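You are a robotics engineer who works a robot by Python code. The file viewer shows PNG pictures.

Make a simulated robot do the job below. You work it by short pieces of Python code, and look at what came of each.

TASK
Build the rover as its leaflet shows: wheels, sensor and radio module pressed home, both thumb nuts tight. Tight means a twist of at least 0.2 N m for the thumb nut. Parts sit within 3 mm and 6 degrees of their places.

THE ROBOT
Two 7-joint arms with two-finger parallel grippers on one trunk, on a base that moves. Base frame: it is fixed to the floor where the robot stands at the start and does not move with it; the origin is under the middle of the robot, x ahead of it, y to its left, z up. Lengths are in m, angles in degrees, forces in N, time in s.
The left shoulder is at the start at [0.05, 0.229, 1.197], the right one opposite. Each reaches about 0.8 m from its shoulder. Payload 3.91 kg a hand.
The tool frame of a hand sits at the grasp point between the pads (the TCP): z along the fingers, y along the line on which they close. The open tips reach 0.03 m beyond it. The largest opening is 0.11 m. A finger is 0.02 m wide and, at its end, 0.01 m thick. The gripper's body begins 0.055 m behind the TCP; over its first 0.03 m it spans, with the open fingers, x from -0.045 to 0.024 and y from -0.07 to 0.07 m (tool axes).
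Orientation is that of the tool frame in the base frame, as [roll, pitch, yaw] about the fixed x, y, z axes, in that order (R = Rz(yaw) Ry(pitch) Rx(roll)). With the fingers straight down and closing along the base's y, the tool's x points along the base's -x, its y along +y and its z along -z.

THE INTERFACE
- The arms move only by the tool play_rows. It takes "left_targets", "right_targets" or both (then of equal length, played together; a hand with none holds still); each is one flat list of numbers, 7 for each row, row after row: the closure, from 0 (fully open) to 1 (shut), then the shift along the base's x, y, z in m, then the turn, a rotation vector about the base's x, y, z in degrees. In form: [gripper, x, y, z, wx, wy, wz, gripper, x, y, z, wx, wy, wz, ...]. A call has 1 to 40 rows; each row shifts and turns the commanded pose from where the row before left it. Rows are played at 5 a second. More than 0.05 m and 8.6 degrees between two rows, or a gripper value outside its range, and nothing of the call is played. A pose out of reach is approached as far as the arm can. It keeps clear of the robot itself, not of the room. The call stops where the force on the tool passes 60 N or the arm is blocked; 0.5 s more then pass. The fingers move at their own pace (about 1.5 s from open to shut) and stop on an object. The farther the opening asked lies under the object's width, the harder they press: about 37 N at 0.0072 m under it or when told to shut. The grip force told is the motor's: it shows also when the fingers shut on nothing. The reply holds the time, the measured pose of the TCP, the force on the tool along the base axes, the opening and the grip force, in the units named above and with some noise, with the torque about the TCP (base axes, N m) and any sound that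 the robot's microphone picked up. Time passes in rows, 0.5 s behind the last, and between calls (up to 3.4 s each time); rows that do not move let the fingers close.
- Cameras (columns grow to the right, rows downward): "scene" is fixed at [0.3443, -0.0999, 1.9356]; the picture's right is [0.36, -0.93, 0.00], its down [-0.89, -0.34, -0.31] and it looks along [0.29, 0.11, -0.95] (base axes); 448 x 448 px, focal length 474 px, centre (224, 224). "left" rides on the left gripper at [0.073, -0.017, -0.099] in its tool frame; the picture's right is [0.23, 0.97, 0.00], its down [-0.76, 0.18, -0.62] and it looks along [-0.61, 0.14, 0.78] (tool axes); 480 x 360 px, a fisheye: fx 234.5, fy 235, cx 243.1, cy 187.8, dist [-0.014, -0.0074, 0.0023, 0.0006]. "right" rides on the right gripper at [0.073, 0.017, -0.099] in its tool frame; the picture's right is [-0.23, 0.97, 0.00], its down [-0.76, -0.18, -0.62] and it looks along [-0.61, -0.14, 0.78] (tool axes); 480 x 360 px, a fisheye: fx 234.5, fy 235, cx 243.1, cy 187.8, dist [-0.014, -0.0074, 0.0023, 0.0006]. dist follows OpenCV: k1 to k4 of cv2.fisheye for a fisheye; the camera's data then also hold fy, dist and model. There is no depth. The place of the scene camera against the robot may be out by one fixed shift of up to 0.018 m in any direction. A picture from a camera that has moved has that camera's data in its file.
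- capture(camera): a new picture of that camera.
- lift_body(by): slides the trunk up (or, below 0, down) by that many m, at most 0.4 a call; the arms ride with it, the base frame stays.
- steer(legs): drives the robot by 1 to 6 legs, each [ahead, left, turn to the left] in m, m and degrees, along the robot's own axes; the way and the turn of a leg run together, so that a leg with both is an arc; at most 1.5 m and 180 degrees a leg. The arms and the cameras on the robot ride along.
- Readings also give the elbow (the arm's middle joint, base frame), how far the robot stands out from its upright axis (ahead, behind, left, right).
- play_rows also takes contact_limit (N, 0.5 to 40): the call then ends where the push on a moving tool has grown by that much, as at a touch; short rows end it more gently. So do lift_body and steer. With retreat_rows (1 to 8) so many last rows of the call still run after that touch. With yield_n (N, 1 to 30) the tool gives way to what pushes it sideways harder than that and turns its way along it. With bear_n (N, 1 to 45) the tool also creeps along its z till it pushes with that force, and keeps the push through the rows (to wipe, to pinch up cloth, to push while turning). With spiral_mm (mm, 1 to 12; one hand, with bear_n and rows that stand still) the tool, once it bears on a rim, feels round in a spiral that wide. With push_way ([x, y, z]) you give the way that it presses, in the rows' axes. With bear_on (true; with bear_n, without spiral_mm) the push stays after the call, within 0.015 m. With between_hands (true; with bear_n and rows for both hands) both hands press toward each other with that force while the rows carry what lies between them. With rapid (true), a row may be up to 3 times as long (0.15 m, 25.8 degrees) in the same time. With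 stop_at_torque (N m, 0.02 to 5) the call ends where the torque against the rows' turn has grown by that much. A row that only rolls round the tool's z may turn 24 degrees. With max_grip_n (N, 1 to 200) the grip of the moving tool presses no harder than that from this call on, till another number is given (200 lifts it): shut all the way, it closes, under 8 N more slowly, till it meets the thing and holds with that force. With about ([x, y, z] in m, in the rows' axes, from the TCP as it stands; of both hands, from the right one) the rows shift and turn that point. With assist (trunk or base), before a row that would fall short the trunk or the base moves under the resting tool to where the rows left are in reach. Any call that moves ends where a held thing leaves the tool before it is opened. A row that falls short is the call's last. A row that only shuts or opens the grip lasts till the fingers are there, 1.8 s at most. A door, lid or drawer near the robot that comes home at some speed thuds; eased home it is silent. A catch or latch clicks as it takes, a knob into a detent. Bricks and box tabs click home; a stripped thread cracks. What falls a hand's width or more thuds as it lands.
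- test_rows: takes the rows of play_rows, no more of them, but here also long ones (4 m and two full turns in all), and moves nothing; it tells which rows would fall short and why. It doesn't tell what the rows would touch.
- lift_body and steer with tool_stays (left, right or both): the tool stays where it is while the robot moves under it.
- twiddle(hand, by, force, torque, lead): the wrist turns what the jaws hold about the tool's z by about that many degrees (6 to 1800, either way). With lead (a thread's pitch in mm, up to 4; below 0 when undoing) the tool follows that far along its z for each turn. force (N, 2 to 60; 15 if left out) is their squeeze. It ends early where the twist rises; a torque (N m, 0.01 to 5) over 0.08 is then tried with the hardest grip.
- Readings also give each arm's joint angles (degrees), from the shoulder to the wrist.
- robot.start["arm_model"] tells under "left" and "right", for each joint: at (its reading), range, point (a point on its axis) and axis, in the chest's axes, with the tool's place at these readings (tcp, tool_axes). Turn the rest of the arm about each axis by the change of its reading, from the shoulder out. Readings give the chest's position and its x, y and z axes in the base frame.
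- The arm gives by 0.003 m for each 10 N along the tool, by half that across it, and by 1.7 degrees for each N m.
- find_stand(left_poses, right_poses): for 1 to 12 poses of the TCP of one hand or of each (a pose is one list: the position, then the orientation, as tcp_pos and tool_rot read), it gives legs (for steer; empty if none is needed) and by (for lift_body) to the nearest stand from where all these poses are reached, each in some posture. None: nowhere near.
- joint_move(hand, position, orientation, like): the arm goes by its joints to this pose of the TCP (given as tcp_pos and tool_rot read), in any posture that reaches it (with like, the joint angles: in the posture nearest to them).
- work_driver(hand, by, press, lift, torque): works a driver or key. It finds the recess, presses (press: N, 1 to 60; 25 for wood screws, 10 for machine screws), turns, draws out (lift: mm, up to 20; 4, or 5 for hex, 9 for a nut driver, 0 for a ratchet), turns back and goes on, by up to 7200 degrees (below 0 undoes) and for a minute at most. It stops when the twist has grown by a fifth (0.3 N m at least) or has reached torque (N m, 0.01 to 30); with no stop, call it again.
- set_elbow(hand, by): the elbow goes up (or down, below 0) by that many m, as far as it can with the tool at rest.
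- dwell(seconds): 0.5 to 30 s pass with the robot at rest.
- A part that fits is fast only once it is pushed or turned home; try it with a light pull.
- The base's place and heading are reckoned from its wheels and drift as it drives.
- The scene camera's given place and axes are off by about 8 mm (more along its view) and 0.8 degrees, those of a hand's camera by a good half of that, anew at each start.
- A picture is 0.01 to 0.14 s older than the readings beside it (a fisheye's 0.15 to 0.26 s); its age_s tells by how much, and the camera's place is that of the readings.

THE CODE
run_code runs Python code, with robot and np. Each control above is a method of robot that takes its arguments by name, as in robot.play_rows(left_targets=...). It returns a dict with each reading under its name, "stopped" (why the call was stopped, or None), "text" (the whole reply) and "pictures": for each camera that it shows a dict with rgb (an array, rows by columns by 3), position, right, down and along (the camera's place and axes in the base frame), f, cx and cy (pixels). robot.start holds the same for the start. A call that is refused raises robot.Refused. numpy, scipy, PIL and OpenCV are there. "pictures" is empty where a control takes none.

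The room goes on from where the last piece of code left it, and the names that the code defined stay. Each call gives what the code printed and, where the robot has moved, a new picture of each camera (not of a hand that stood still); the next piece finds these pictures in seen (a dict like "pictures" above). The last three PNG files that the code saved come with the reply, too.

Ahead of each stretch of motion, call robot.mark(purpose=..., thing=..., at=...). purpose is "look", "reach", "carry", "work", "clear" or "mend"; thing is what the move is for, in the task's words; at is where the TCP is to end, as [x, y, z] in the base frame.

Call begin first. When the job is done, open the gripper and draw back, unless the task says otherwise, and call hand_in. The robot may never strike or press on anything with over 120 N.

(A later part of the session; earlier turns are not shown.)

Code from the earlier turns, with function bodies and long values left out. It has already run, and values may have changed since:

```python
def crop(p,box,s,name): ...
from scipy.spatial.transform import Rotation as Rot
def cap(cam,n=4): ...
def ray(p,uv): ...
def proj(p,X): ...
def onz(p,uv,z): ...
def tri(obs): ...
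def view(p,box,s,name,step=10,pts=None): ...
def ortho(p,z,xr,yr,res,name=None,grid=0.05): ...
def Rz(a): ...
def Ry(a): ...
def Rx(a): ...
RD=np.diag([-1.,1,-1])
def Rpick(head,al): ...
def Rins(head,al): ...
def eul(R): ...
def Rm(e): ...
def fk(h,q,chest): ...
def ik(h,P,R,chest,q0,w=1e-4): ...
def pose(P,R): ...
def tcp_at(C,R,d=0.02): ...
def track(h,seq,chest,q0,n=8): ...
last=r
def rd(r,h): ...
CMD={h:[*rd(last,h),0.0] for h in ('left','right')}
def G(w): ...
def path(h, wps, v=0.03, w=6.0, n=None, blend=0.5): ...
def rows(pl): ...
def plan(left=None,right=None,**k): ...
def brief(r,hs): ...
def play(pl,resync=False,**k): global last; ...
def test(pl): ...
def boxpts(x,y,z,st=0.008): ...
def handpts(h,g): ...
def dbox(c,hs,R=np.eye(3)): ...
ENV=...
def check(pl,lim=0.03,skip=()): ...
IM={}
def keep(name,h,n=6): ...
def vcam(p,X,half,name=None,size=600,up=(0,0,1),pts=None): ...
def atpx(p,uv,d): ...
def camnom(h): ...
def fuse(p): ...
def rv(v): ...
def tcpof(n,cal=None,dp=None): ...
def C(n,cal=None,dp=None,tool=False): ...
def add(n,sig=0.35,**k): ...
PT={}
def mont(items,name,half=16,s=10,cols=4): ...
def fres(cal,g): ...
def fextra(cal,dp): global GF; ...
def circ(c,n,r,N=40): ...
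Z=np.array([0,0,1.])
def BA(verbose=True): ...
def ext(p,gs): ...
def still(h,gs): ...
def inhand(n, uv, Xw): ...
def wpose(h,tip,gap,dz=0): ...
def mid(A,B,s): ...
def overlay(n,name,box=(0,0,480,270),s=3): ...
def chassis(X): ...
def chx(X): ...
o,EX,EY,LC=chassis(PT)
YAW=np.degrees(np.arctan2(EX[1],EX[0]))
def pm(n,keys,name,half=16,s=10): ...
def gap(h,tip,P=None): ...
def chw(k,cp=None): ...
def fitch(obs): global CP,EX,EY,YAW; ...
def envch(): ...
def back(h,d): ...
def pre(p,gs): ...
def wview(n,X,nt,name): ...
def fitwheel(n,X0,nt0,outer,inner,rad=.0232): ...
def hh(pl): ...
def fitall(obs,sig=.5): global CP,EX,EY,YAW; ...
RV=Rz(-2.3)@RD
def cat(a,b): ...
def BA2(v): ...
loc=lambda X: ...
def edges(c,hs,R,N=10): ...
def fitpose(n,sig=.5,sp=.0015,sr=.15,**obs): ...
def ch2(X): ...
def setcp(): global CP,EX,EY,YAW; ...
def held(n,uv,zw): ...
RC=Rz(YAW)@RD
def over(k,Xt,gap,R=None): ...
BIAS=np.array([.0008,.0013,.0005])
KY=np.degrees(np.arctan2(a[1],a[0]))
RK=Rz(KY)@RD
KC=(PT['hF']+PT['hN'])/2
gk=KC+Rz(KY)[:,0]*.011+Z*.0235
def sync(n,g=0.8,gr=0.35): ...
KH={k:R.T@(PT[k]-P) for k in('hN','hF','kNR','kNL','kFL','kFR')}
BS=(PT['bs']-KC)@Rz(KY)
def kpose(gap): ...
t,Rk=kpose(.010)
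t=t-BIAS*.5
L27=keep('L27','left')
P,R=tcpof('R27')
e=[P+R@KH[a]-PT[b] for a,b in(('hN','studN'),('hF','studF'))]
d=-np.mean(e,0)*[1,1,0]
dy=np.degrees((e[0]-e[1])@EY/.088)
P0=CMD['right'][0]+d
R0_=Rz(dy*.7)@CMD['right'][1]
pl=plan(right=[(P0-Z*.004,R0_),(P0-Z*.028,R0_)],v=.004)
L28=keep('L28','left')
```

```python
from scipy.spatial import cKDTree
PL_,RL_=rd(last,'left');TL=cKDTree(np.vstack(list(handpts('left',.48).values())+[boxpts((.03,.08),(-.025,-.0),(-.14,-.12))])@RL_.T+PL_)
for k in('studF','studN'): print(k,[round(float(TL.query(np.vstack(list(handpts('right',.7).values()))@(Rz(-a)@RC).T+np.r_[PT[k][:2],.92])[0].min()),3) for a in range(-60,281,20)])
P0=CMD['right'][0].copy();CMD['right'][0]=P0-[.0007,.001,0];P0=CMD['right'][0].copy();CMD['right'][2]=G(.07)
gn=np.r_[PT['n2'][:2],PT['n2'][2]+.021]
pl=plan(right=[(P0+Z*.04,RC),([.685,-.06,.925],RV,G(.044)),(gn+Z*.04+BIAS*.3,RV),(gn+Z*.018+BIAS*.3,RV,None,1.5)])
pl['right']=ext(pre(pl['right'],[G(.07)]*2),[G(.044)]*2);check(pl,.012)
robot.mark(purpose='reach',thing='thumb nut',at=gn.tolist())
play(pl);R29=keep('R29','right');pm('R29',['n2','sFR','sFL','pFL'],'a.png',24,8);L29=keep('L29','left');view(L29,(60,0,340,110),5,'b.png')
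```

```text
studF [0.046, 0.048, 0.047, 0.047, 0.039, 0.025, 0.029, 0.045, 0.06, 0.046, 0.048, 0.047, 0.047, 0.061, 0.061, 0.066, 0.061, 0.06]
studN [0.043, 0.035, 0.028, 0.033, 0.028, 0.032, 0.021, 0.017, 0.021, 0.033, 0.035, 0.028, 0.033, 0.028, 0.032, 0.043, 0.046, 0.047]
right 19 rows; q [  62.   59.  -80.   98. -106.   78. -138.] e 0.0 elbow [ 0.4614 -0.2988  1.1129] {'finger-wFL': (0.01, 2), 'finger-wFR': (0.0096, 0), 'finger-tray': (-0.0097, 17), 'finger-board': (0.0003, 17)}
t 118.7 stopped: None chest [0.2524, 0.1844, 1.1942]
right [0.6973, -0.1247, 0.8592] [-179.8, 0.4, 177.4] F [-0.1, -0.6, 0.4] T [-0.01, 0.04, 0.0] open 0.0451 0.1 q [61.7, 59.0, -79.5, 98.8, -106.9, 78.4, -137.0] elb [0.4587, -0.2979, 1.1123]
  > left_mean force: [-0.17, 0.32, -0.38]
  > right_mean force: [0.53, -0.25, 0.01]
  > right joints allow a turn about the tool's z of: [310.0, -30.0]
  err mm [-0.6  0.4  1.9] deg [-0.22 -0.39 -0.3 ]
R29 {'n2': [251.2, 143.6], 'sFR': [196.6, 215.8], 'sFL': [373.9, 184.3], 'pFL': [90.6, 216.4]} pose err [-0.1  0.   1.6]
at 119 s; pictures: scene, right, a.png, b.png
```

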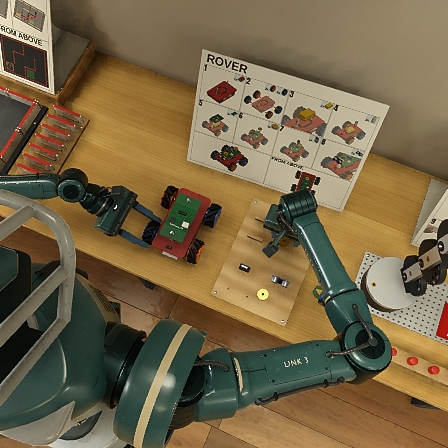

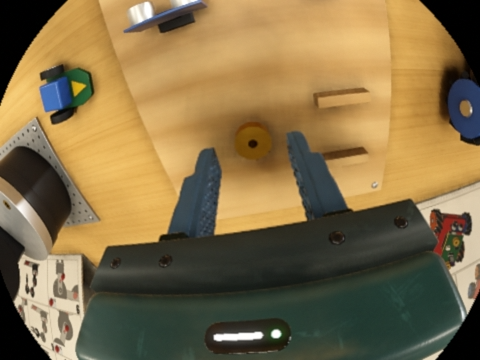

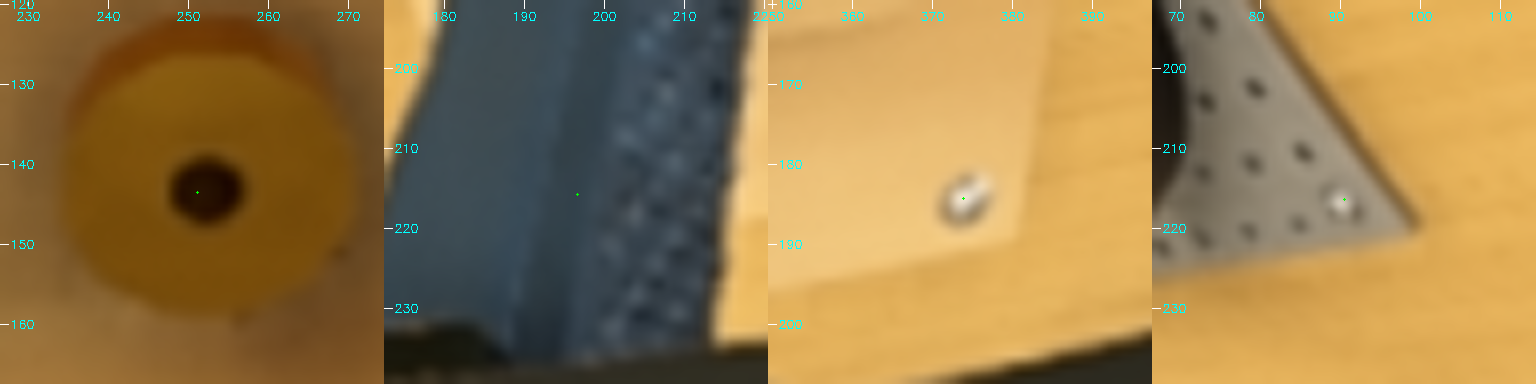

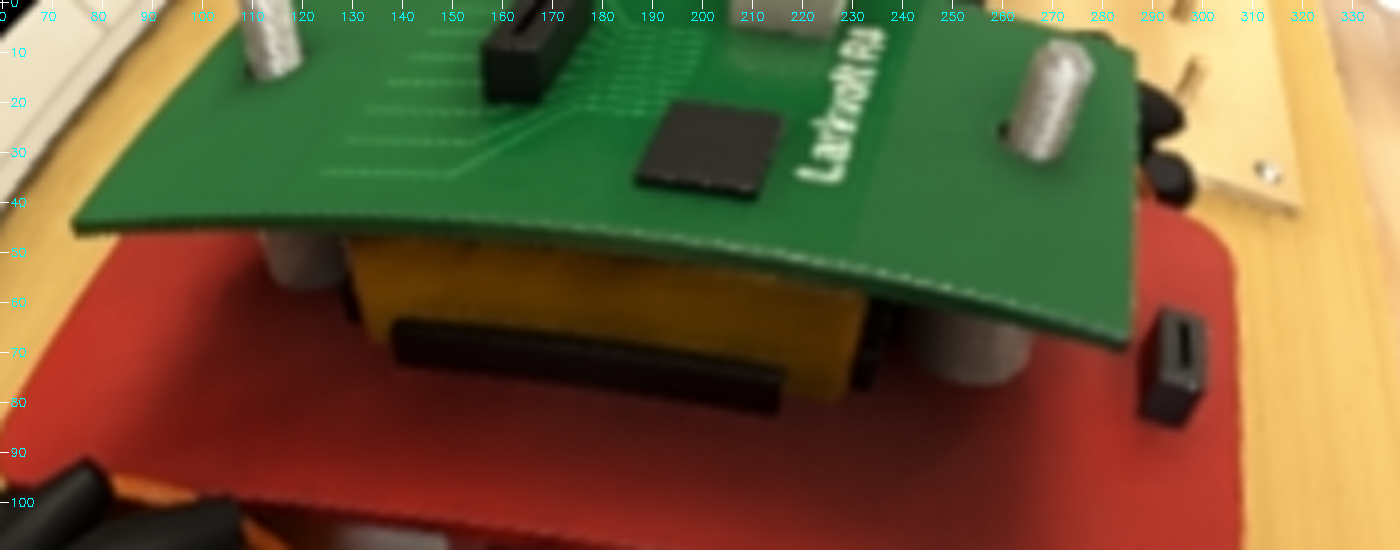

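```python
fitpose('R29',sp=.001,sr=.1,n2=(252.4,143.4),sFL=(374.2,184.4),pFL=(90.4,217));sync('R29')
pl=plan(right=[(gn,RV)],v=.01);pl['right']=ext(pl['right'],[G(.044),1,1,1])
play(pl,max_grip_n=20);R30=keep('R30','right')
T=[]
for n in('R30','R16'):
    c=C(n);o=PT['n2'];T.append((c,proj(c,o),proj(c,np.vstack([o,circ(o,Z,.0122),circ(o-Z*.014,Z,.0122)]))))
mont(T,'a.png',30,10,2)
```

```text
R29 dp [ 0.  -0.6 -0.4] [0.05 0.01 0.01] res [-0.4  0.2  0.3 -0.   0.3 -0.4] vs cmd [-0.  -0.6  1.3]
sync R29 [-0.  -0.6  1.3] [-0.2  -0.37 -0.26]
t 121.3 stopped: None chest [0.2523, 0.1843, 1.1942]
right [0.6985, -0.1238, 0.8392] [-179.8, 0.2, 177.8] F [-1.2, 0.2, 0.4] T [-0.05, 0.02, 0.0] open 0.0251 17.4 q [59.9, 57.8, -80.3, 97.1, -108.3, 76.2, -137.4] elb [0.463, -0.2954, 1.1067]
  > left_mean force: [0.24, 0.21, -0.02]
  > right_mean force: [-0.1, -0.12, 0.09]
  > right joints allow a turn about the tool's z of: [340.0, -30.0]
  err mm [0.8 1.6 0. ] deg [-0.21 -0.19  0.1 ]
at 121 s; pictures: scene, right, a.png
```

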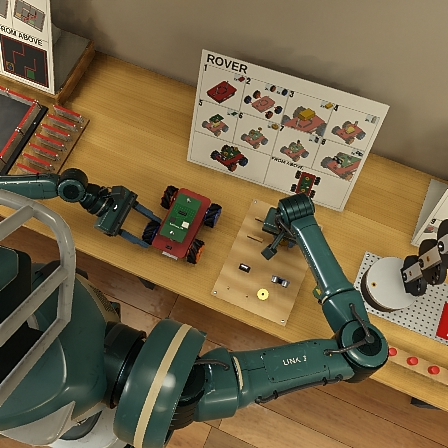

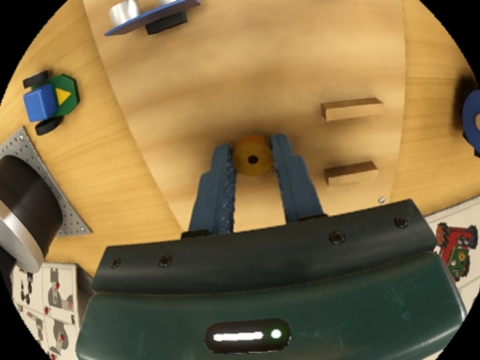

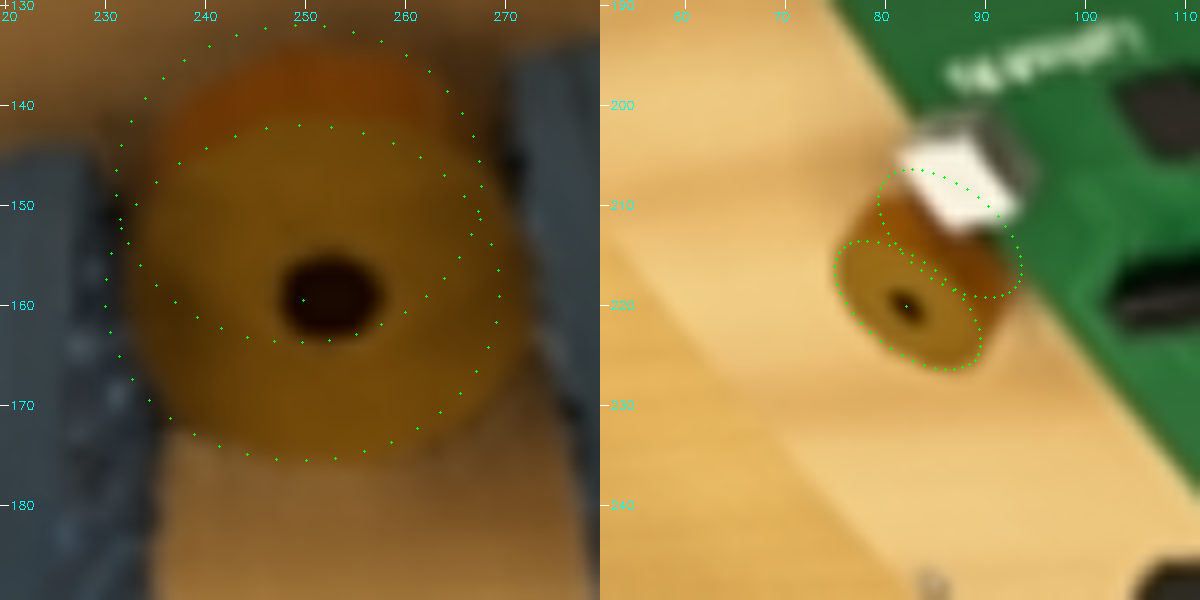

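```python
NT=onz(C('R30',tool=True),(252.6,159.2),.0212);NB=NT+[0,0,.012];print(NT)
t=over('studF',NB,.012)-BIAS*.5
pl=plan(right=[(CMD['right'][0]+Z*.05,RV),([.69,.02,.96],RC),(t+Z*.012,RC),(t,RC,None,1.5)]);pl['right']=ext(pl['right'],[1,1])
robot.mark(purpose='carry',thing='thumb nut',at=over('studF',NB,0).tolist())
play(pl);R31=keep('R31','right');pm('R31',['studF','studN','sNL','n1','sFL','sFR','sock','raL'],'a.png',20,8)
```

```text
[-0.0002 -0.0001  0.0212]
t 124.8 stopped: None chest [0.2523, 0.1843, 1.1942]
right [0.6835, 0.118, 0.9443] [179.8, 0.2, 177.7] F [0.1, 0.4, -0.6] T [0.02, 0.0, 0.01] open 0.0251 17.5 q [71.7, 26.1, -78.9, 101.2, -105.7, 95.7, -104.9] elb [0.5775, -0.1625, 1.1076]
  > left_mean force: [0.25, -0.29, -0.18]
  > right_mean force: [0.05, 0.07, -0.21]
  > right joints allow a turn about the tool's z of: [280.0, -70.0]
  err mm [-0.5  1.5  0.8] deg [ 0.19 -0.21  0.21]
R31 {'studF': [250.2, 142.3], 'studN': [219.1, 17.2], 'sNL': [89.9, 13.3], 'n1': [37.5, 82.9], 'sFL': [164.4, 190.8], 'sFR': [82.7, 207.8], 'sock': [215.5, -10.9], 'raL': [71.7, 95.1]} pose err [-0.3  1.6  0.4]
at 125 s; pictures: scene, right, a.png
```

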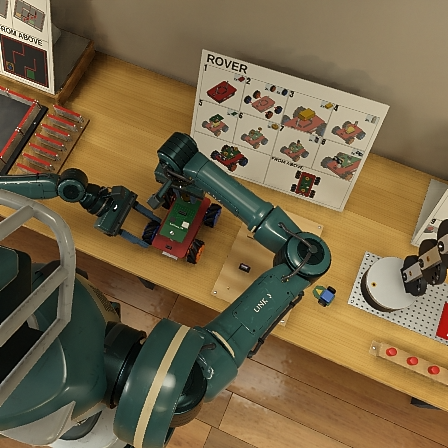

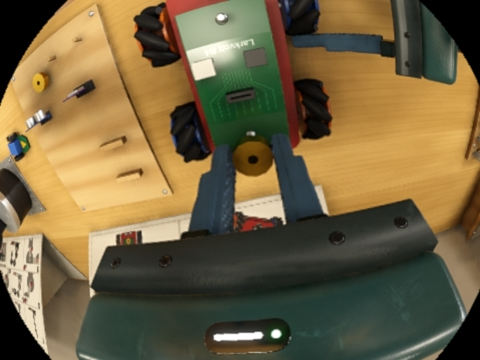

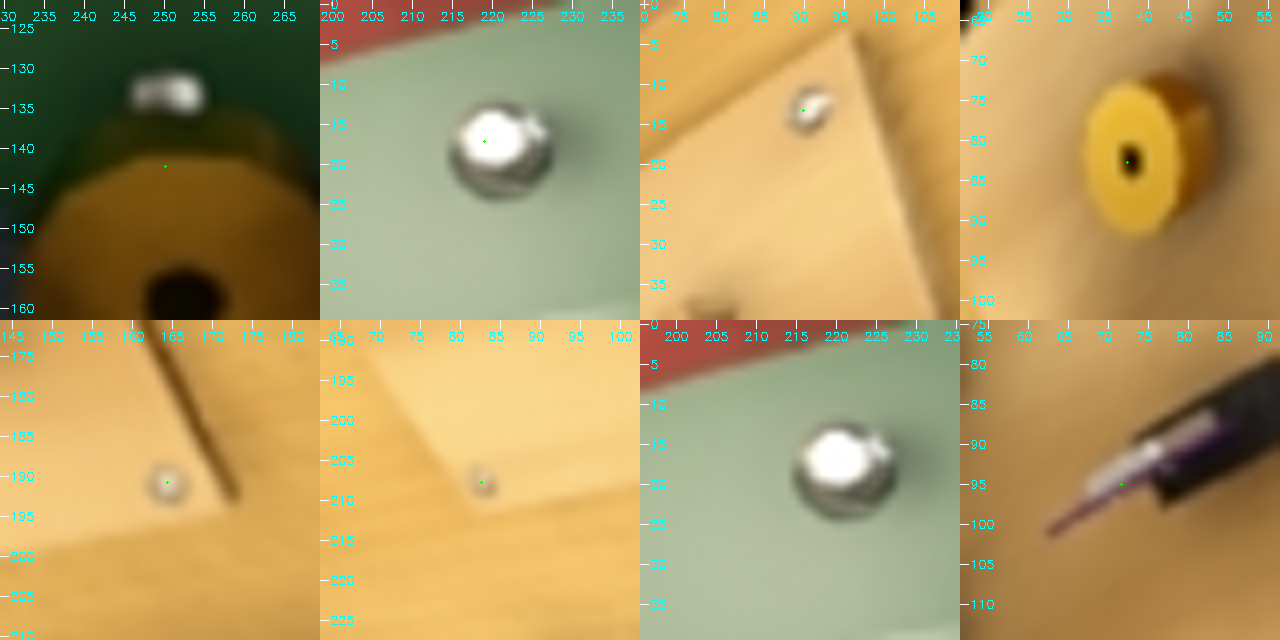

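```python
fitpose('R31',sp=.001,sr=.1,studN=(220,16.7),sNL=(90.6,13.2),n1=(37.9,82.6),sFL=(164.5,191.1),sFR=(83,208))
P,R=tcpof('R31');e=P+R@NB-PT['studF'];print(e)
P0=CMD['right'][0]-e*[1,1,0]
pl=plan(right=[(P0-Z*.006,None),(P0-Z*.027,None)],v=.004)
play(pl,contact_limit=4);print('nut bottom z',rd(last,'right')[0][2]-NB[2]);L32=keep('L32','left');view(L32,(60,0,200,60),9,'b.png');R32=keep('R32','right');view(R32,(200,110,310,200),9,'a.png')
```

```text
R31 dp [ 0.1 -0.6 -0.1] [-0.01  0.06 -0.01] res [-0.   0.2 -0.3 -0.1 -0.2  0.1  0.3 -0.3 -0.1 -0.2] vs cmd [-0.2  1.   0.4]
[-0.0005  0.0004  0.0121]
t 127.0 stopped: stopped in row 8 (right hand): the force on the tool changed by as much as was asked; the commanded pose now lies on the row's line, as far along as the tool got chest [0.2523, 0.1843, 1.1941]
right [0.6843, 0.117, 0.9236] [179.8, 0.2, 177.7] F [-0.2, 0.4, 1.0] T [0.05, -0.05, 0.05] open 0.0251 17.2 q [70.1, 26.2, -80.2, 100.3, -107.6, 93.6, -105.6] elb [0.5747, -0.1642, 1.1001]
  > right joints allow a turn about the tool's z of: [290.0, -70.0]
  > stopped in row 8 (right hand): the force on the tool changed by as much as was asked; the commanded pose now lies on the row's line, as far along as the tool got
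nut bottom z 0.8904
at 127 s; pictures: scene, right, b.png, a.png
```

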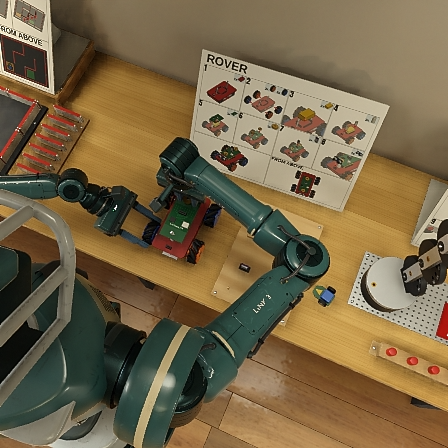

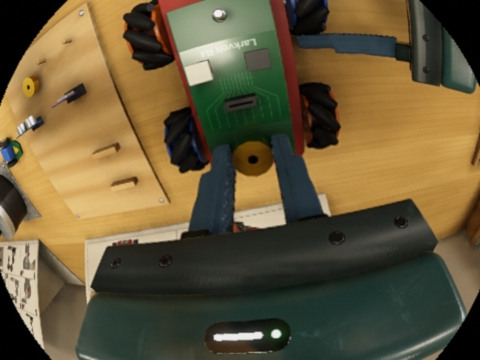

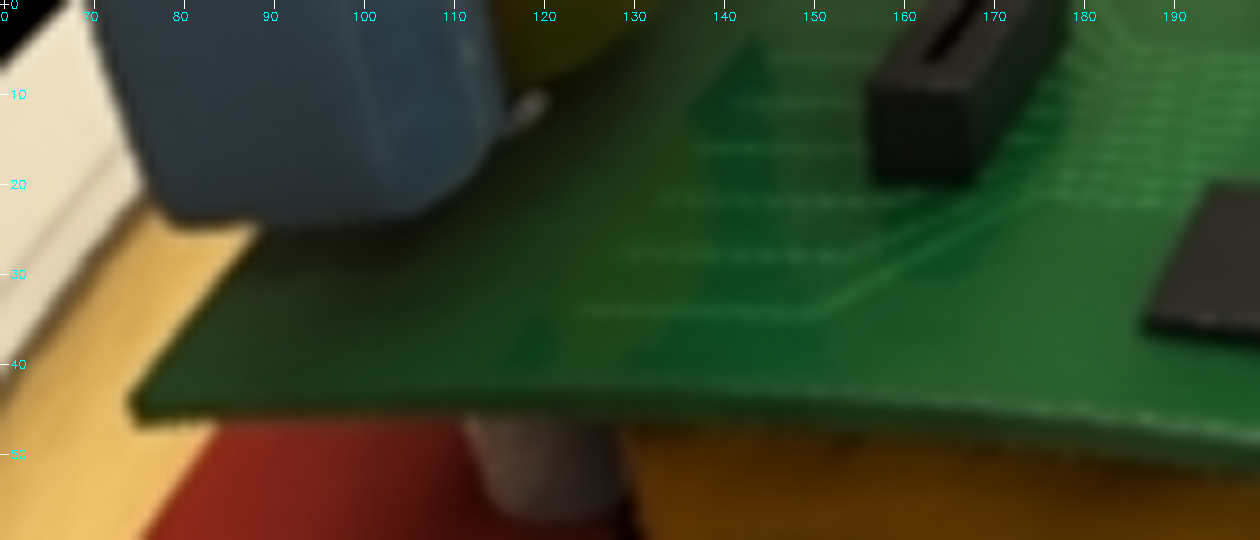

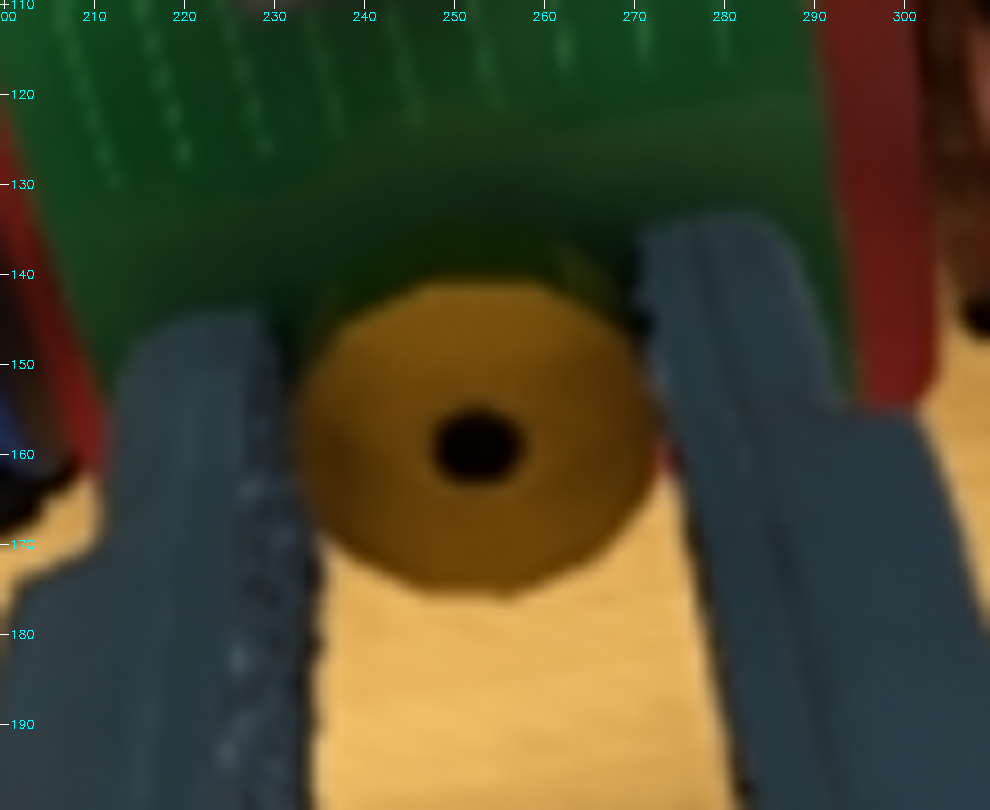

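```python
robot.mark(purpose='work',thing='thumb nut',at=(CMD['right'][0]-Z*.0045).tolist())
r=robot.twiddle(hand='right',by=1800,force=15,torque=0.3,lead=1.0);last=r;brief(r,['right','left'])
CMD['right']=[*rd(r,'right'),G(r['right_opening'])]
L33=keep('L33','left');view(L33,(60,0,200,60),9,'b.png');R33=keep('R33','right');view(R33,(200,110,310,200),9,'a.png')
```

```text
t 193.6 stopped: the twist at the wrist rose to the torque asked for chest [0.2524, 0.1843, 1.1942]
right [0.6847, 0.1172, 0.9212] [179.8, -0.6, 65.7] F [0.1, 0.2, -0.1] T [0.02, -0.01, -0.01] open 0.0393 0.1 q [71.5, 26.8, -82.7, 100.6, -106.7, 91.1, 7.0] elb [0.5747, -0.1647, 1.1051]
left [0.5947, 0.2001, 0.8513] [-179.9, -54.5, -92.9] F [1.1, 0.4, 0.3] T [0.01, -0.01, -0.02] open 0.0574 36.5 q [38.9, 43.2, -73.6, 109.4, 88.8, -39.2, 129.1] elb [0.4545, 0.6114, 1.013]
  > left_mean force: [0.57, 0.07, 0.18]
  > right_mean force: [-0.36, 0.26, 0.13]
  > fingers rolled: 1545.0
  > strokes: 12
  > stopped: the twist at the wrist rose to the torque asked for
at 194 s; pictures: scene, right, b.png, a.png
```

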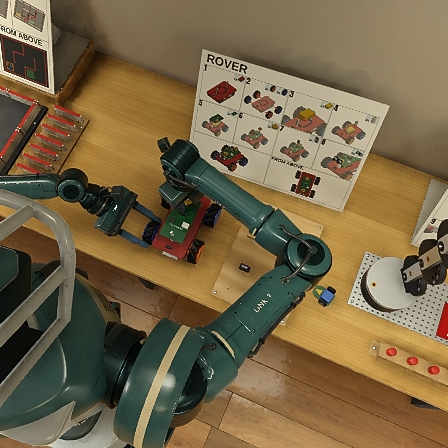

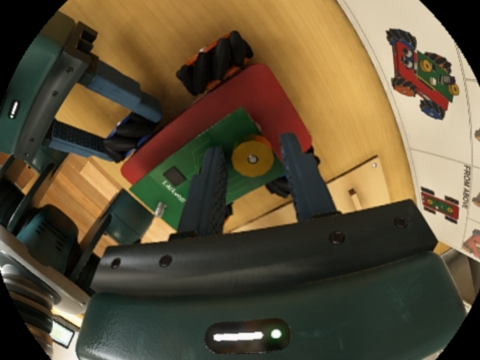

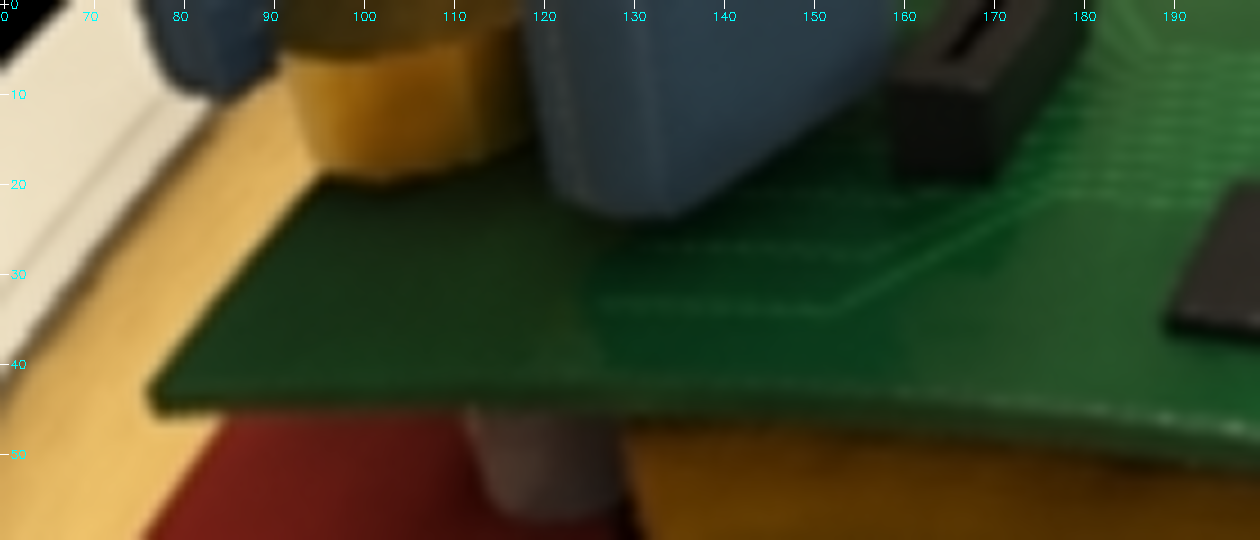

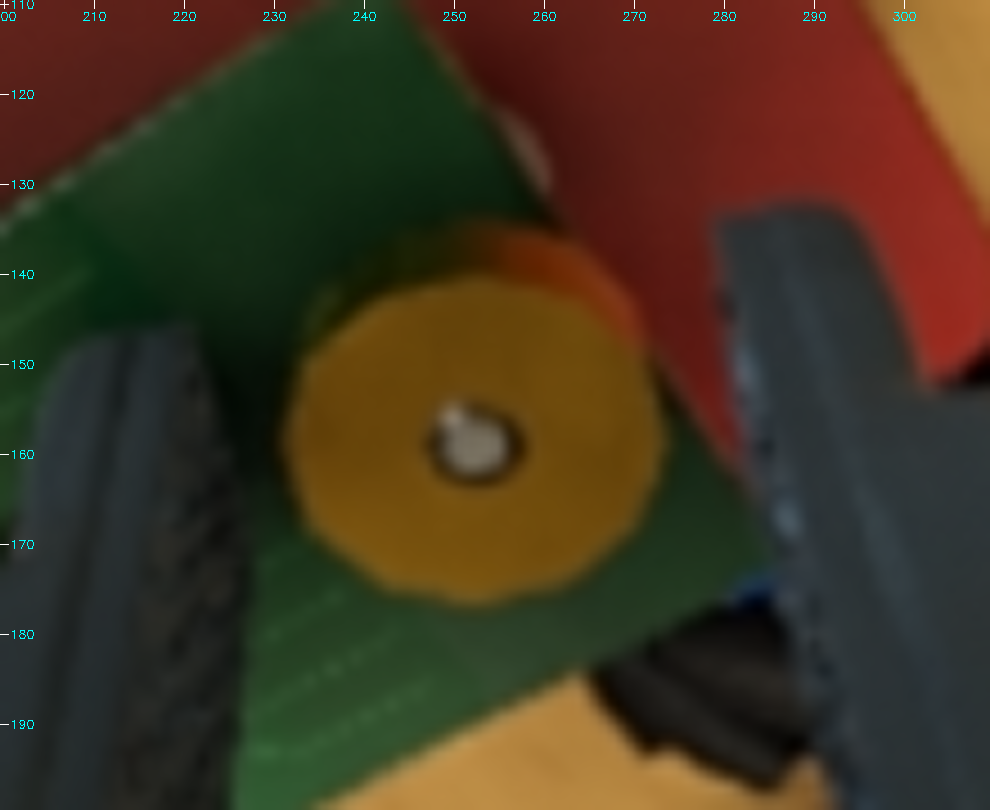

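```python
c=C('L13');o=PT['studF'].copy();print(onz(c,(76,43.5),.8857),loc(onz(c,(76,43.5),.8857)))
view(L33,(70,0,150,50),16,'b.png',pts=proj(c,np.vstack([circ(np.r_[o[:2],.8855],Z,.0125,60),circ(np.r_[o[:2],.898],Z,.0125,60)])))
view(L33,(60,0,340,110),5,'a.png');print(r['text'])
```

```text
[0.6962 0.1443 0.8857] [0.0544 0.0277 0.8857]
time: 193.6
left_tcp_pos: [0.5947, 0.2001, 0.8513]
left_tool_rot: [-179.9, -54.5, -92.9]
left_wrist_force: [1.1, 0.4, 0.3]
left_mean force: [0.57, 0.07, 0.18]
left_torque: [0.01, -0.01, -0.02]
left_opening: 0.0574
left_grasp_force: 36.5
left_joint angles: [38.9, 43.2, -73.6, 109.4, 88.8, -39.2, 129.1]
left_elbow: [0.4545, 0.6114, 1.013]
right_tcp_pos: [0.6847, 0.1172, 0.9212]
right_tool_rot: [179.8, -0.6, 65.7]
right_wrist_force: [0.1, 0.2, -0.1]
right_mean force: [-0.36, 0.26, 0.13]
right_torque: [0.02, -0.01, -0.01]
right_opening: 0.0393
right_grasp_force: 0.1
right_joint angles: [71.5, 26.8, -82.7, 100.6, -106.7, 91.1, 7.0]
right_elbow: [0.5747, -0.1647, 1.1051]
trunk travel left (down, up): [-0.415, 0.088]
robot x, y, heading: [0.2526, 0.1859, 0.3]
stands out: [0.502, 0.295, 0.493, 0.41]
chest position: [0.2524, 0.1843, 1.1942]
chest axes: [[1.0, 0.0035, 0.0], [-0.0035, 1.0, 0.0], [0.0, 0.0, 1.0]]
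fingers rolled: 1545.0
strokes: 12
stopped: the twist at the wrist rose to the torque asked for
at 194 s; pictures: b.png, a.png
```

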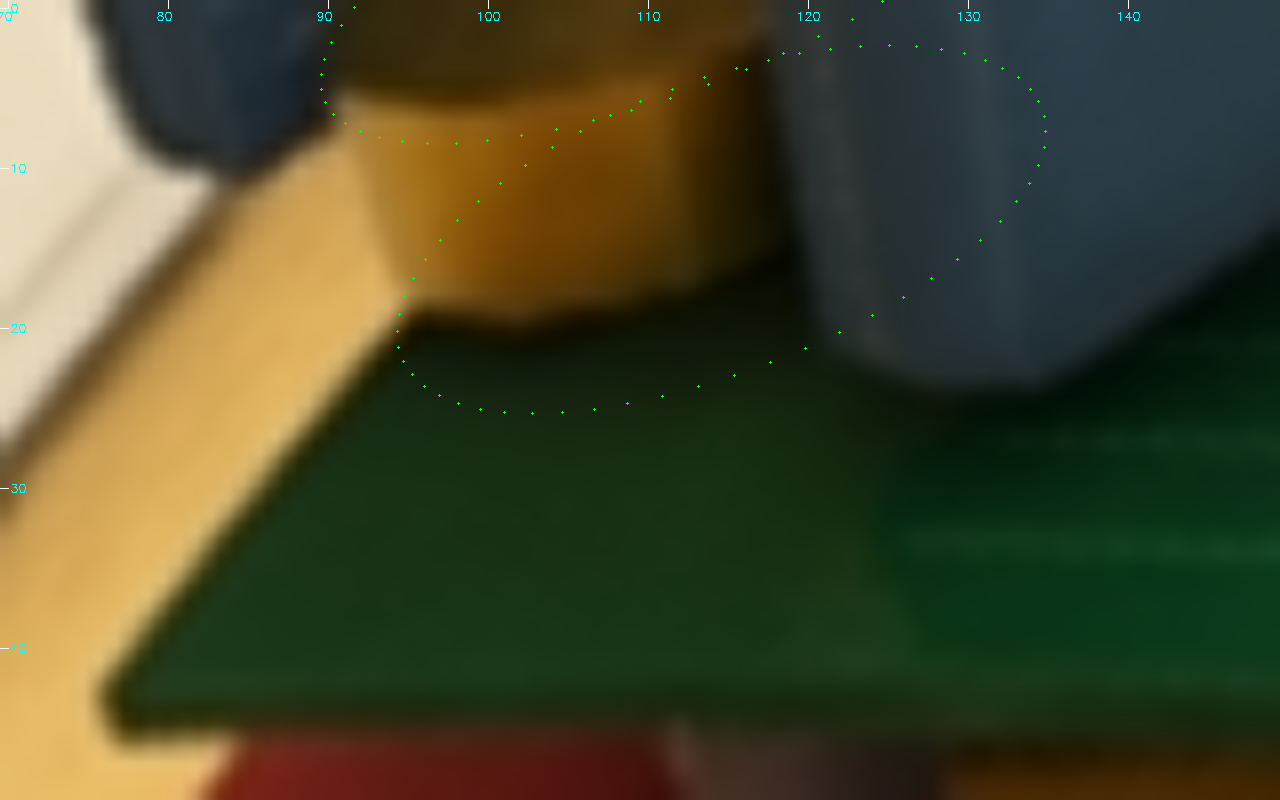

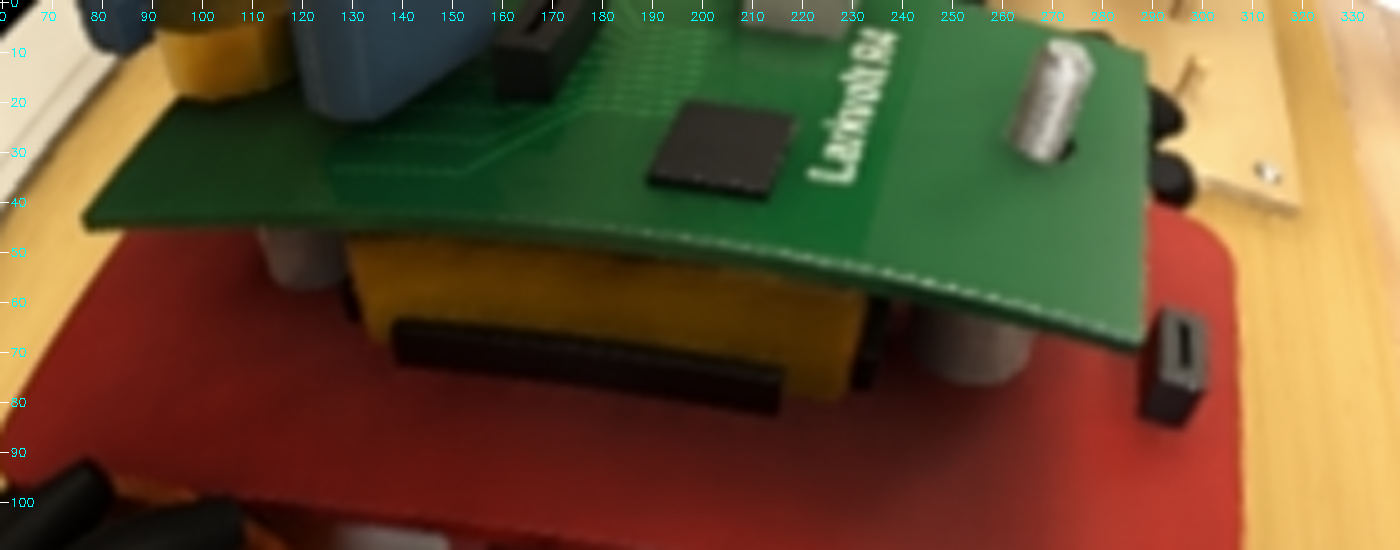

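```python
print('pegs',[onz(C('R21'),u,.805) for u in[(355,111),(407,107)]])
P0=CMD['right'][0]-[.0003,.0006,0];CMD['right'][0]=P0.copy();A=CMD['right'][1]
gn=np.r_[PT['n1'][:2],PT['n1'][2]+.0215]
pl=plan(right=[(P0+Z*.035,A),([.60,-.04,.93],mid(A,RV,.75),G(.038)),(gn+Z*.04+BIAS*.5,RV),(gn+Z*.018+BIAS*.5,RV,None,1.5)],w=7.5)
pl['right']=ext(pl['right'],[G(.038)]*2);del ENV['board'];check(pl,.012);test(pl)
robot.mark(purpose='reach',thing='thumb nut',at=gn.tolist())
play(pl);R34=keep('R34','right');pm('R34',['n1','sNR','sNL','raL'],'a.png',24,8);view(R34,(150,110,380,240),6,'b.png')
```

```text
pegs [array([ 0.5388, -0.0866,  0.805 ]), array([ 0.5414, -0.0388,  0.805 ])]
right 24 rows; q [  64.   77.  -95.  128. -114.   71. -122.] e 0.0 elbow [ 0.3817 -0.3423  1.1538] {'finger-studs': (-0.0028, 0), 'finger-tray': (-0.0091, 22)}
every row is in reach
t 198.5 stopped: None chest [0.2523, 0.1843, 1.1942]
right [0.5558, -0.1212, 0.8564] [-179.9, 0.0, 177.9] F [-0.6, -0.5, 1.2] T [-0.01, -0.04, -0.02] open 0.0393 0.1 q [61.9, 77.3, -92.6, 128.4, -114.5, 70.9, -122.1] elb [0.3826, -0.344, 1.153]
  > left_mean force: [0.32, -0.31, -0.28]
  > right_mean force: [-0.26, -0.01, -0.48]
  > right joints allow a turn about the tool's z of: [290.0, -50.0]
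  err mm [ 0.9 -0.7 -1.5] deg [-0.1  0.   0.2]
R34 {'n1': [251.8, 145.0], 'sNR': [149.3, 111.2], 'sNL': [384.0, 69.3], 'raL': [363.0, 197.6]} pose err [ 0.2 -0.7 -1.4]
at 199 s; pictures: scene, right, a.png, b.png
```

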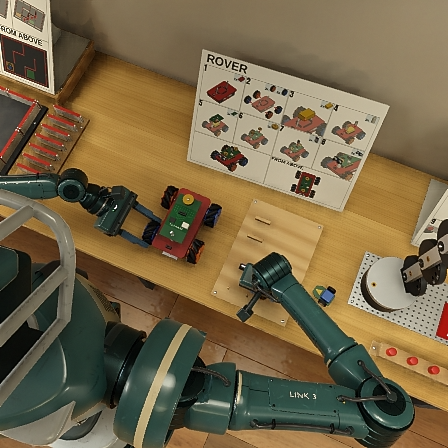

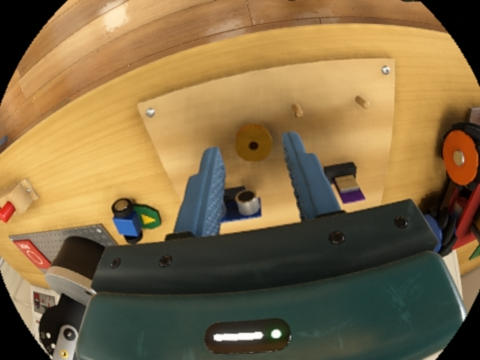

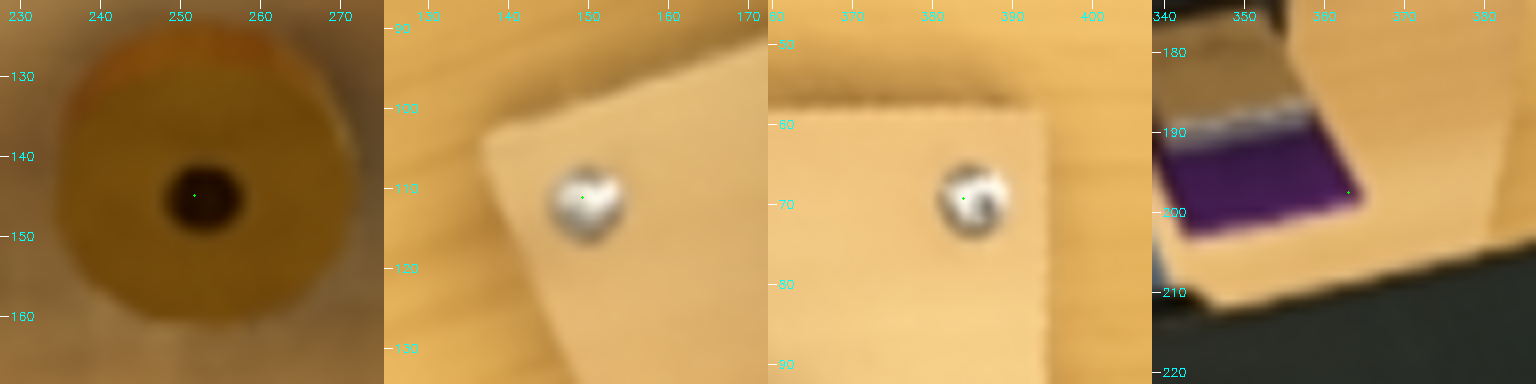

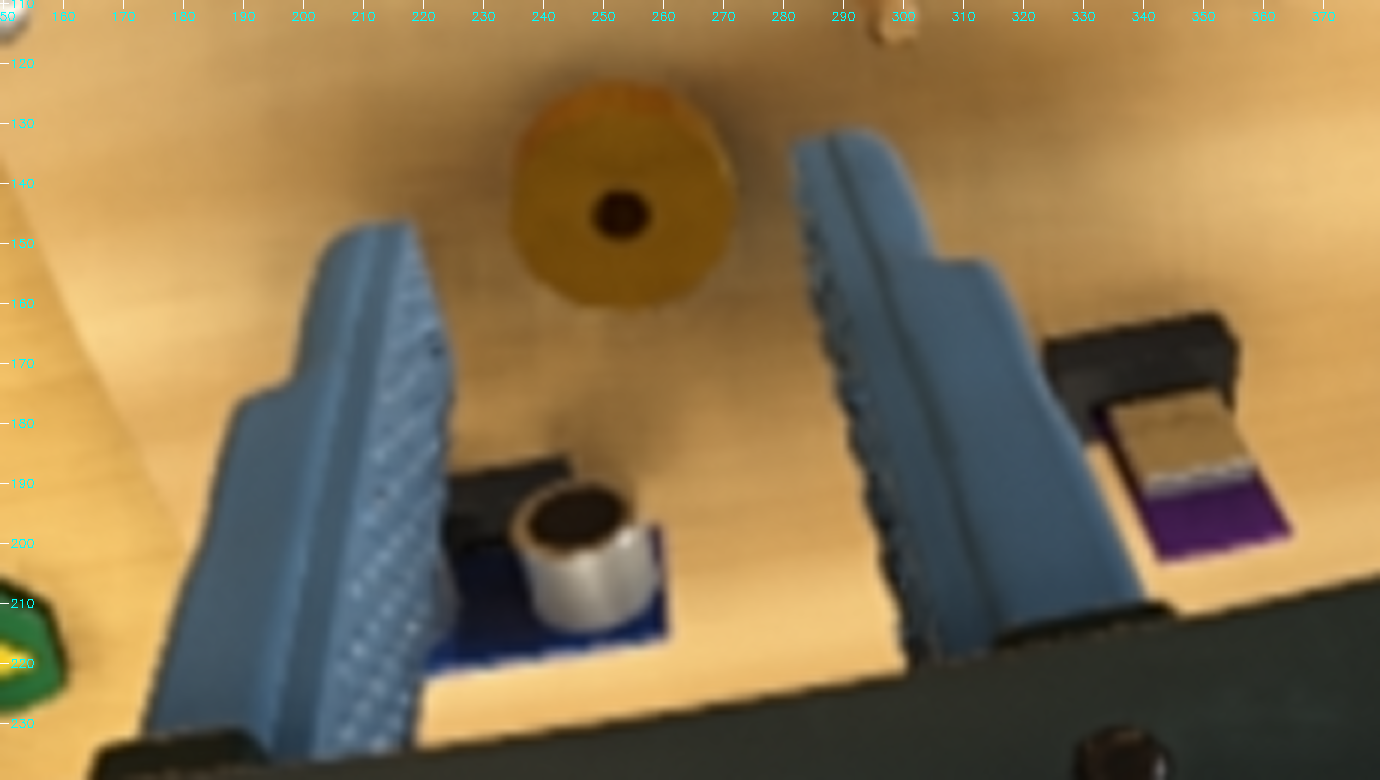

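```python
fitpose('R34',sp=.001,sr=.1,n1=(253,145.4),sNR=(150,112.2),sNL=(385.2,69.7));sync('R34')
pl=plan(right=[(gn,RV)],v=.01);pl['right']=ext(pl['right'],[G(.038),1,1,1])
play(pl,max_grip_n=20);R35=keep('R35','right')
assert .022<last['right_opening']<.028
t=over('studN',NB,.012)
pl=plan(right=[(CMD['right'][0]+Z*.06,RV),([.575,.02,.96],RC),(t+Z*.012,RC),(t,RC,None,1.5)]);pl['right']=ext(pl['right'],[1,1])
robot.mark(purpose='carry',thing='thumb nut',at=over('studN',NB,-.008).tolist())
play(pl);R36=keep('R36','right');pm('R36',['studN','sock','sNL','sFL','sFR','studF'],'a.png',20,8);mont([(R36,(252.6,159.2))],'b.png',30,10,1)
```

```text
R34 dp [-0.4 -0.7 -0.5] [ 0.   -0.   -0.04] res [-0.1  0.2 -0.  -0.5 -0.2  0.1] vs cmd [-0.2 -1.4 -1.9]
sync R34 [-0.2 -1.4 -1.9] [-0.05  0.02  0.15]
t 200.8 stopped: None chest [0.2523, 0.1843, 1.1942]
right [0.5546, -0.1203, 0.8394] [-179.9, 0.0, 177.9] F [-0.5, 0.4, -0.7] T [0.01, 0.02, 0.0] open 0.0252 17.9 q [59.9, 75.8, -93.6, 126.6, -116.9, 69.0, -121.4] elb [0.3839, -0.3409, 1.1445]
  > left_mean force: [0.04, 0.09, -0.27]
  > right_mean force: [-0.06, 0.02, -0.14]
  > right joints allow a turn about the tool's z of: [290.0, -50.0]
  err mm [ 0.1  0.8 -0.3] deg [-0.1  0.   0.2]
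t 204.3 stopped: None chest [0.2523, 0.1843, 1.1941]
right [0.5972, 0.1224, 0.9432] [179.8, -0.1, 177.8] F [0.8, 0.6, -0.2] T [0.02, -0.02, 0.02] open 0.0252 18.1 q [76.3, 29.4, -87.8, 119.2, -102.5, 91.6, -88.2] elb [0.5759, -0.1789, 1.1283]
  > left_mean force: [-0.32, -0.17, 0.19]
  > right_mean force: [0.4, 0.17, -0.24]
  > right joints allow a turn about the tool's z of: [270.0, -80.0]
  err mm [ 0.7  1.4 -0.5] deg [0.2  0.09 0.3 ]
R36 {'studN': [249.0, 141.3], 'sock': [241.1, 92.3], 'sNL': [111.5, 79.2], 'sFL': [186.5, 232.6], 'sFR': [107.8, 241.1], 'studF': [267.8, 225.1]} pose err [ 0.7  1.5 -0.1]
at 204 s; pictures: scene, right, a.png, b.png
```

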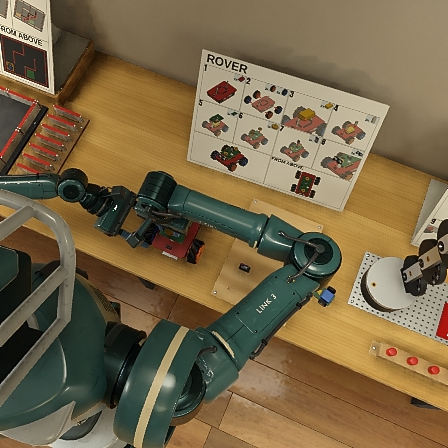

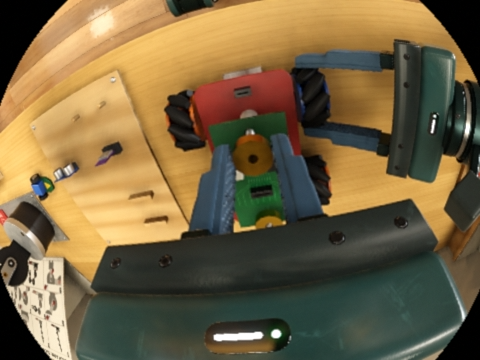

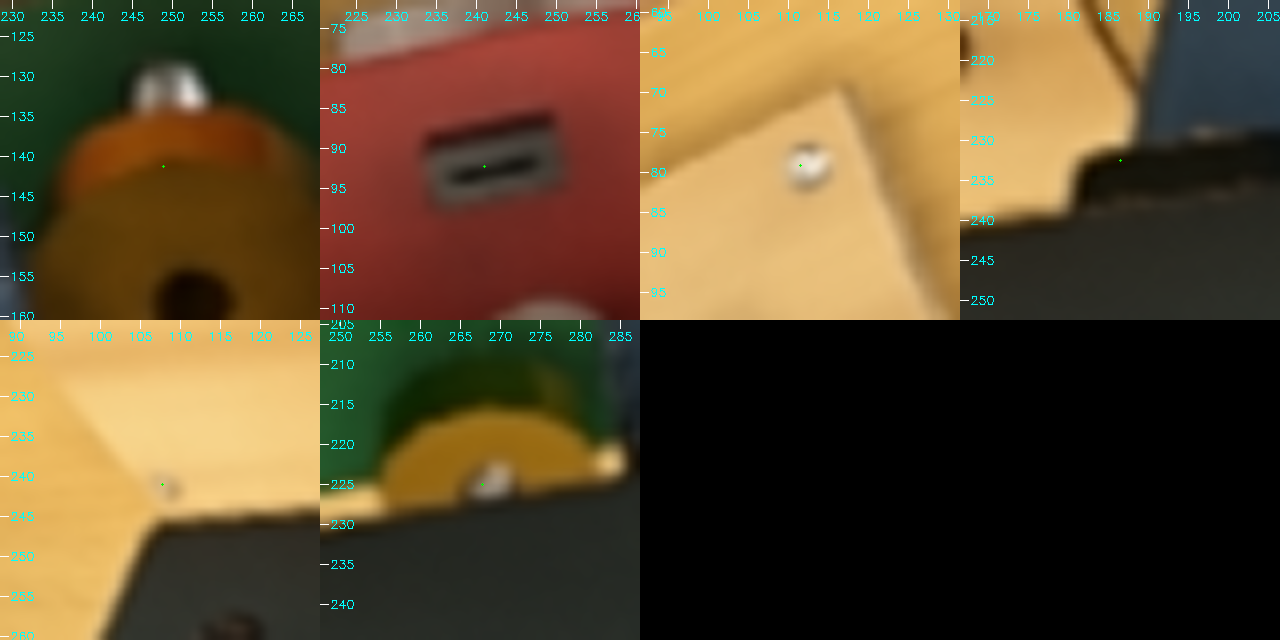

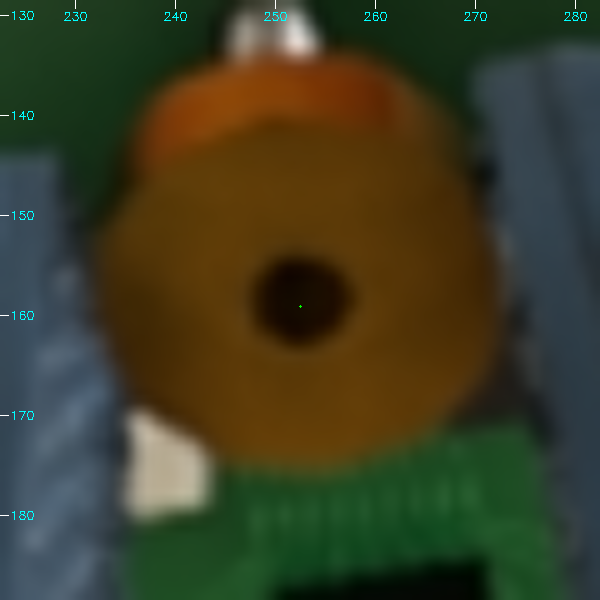

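```python
NT=onz(C('R36',tool=True),(252.6,158.6),.0216);NB=NT+[0,0,.012];print(NT)
fitpose('R36',sp=.001,sr=.1,sock=(242.2,92.6),sNL=(112.5,79.2),sFR=(108.3,241.6),studF=(268.7,225.3))
P,R=tcpof('R36');e=P+R@NB-PT['studN'];print(e)
P0=CMD['right'][0]-e*[1,1,0]
pl=plan(right=[(P0-Z*.005,None),(P0-Z*.027,None)],v=.004)
play(pl,contact_limit=4);print('nut z (far one was 0.8904)',rd(last,'right')[0][2]-NB[2]);L37=keep('L37','left');view(L37,(190,0,330,80),9,'b.png')
print('connector corner',[(tri([(C('R13'),a),(C('R25'),b)])[0]-PT['hN'])@Rz(KY) for a,b in[((358.5,119.5),(218,109.5)),((342.8,135.7),(202.8,131.8))]])
```

```text
[-0.     -0.      0.0216]
R36 dp [-0.4 -0.8  0. ] [-0.01  0.03 -0.01] res [-0.   0.  -0.3  0.1 -0.  -0.3  0.  -0. ] vs cmd [ 0.2  0.7 -0. ]
[-0.      0.0009  0.0116]
t 206.4 stopped: stopped in row 8 (right hand): the force on the tool changed by as much as was asked; the commanded pose now lies on the row's line, as far along as the tool got chest [0.2523, 0.1843, 1.1941]
right [0.5973, 0.1212, 0.9242] [179.9, 0.1, 177.6] F [-0.1, 0.2, 0.9] T [0.0, 0.02, -0.01] open 0.0252 17.4 q [74.4, 29.5, -89.6, 118.5, -105.5, 89.9, -88.5] elb [0.5737, -0.1785, 1.1192]
  > right joints allow a turn about the tool's z of: [270.0, -80.0]
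  > stopped in row 8 (right hand): the force on the tool changed by as much as was asked; the commanded pose now lies on the row's line, as far along as the tool got
nut z (far one was 0.8904) 0.8906000000000001
connector corner [array([ 0.0234, -0.0123,  0.0079]), array([ 0.0359, -0.0261,  0.0075])]
at 206 s; pictures: scene, right, b.png
```

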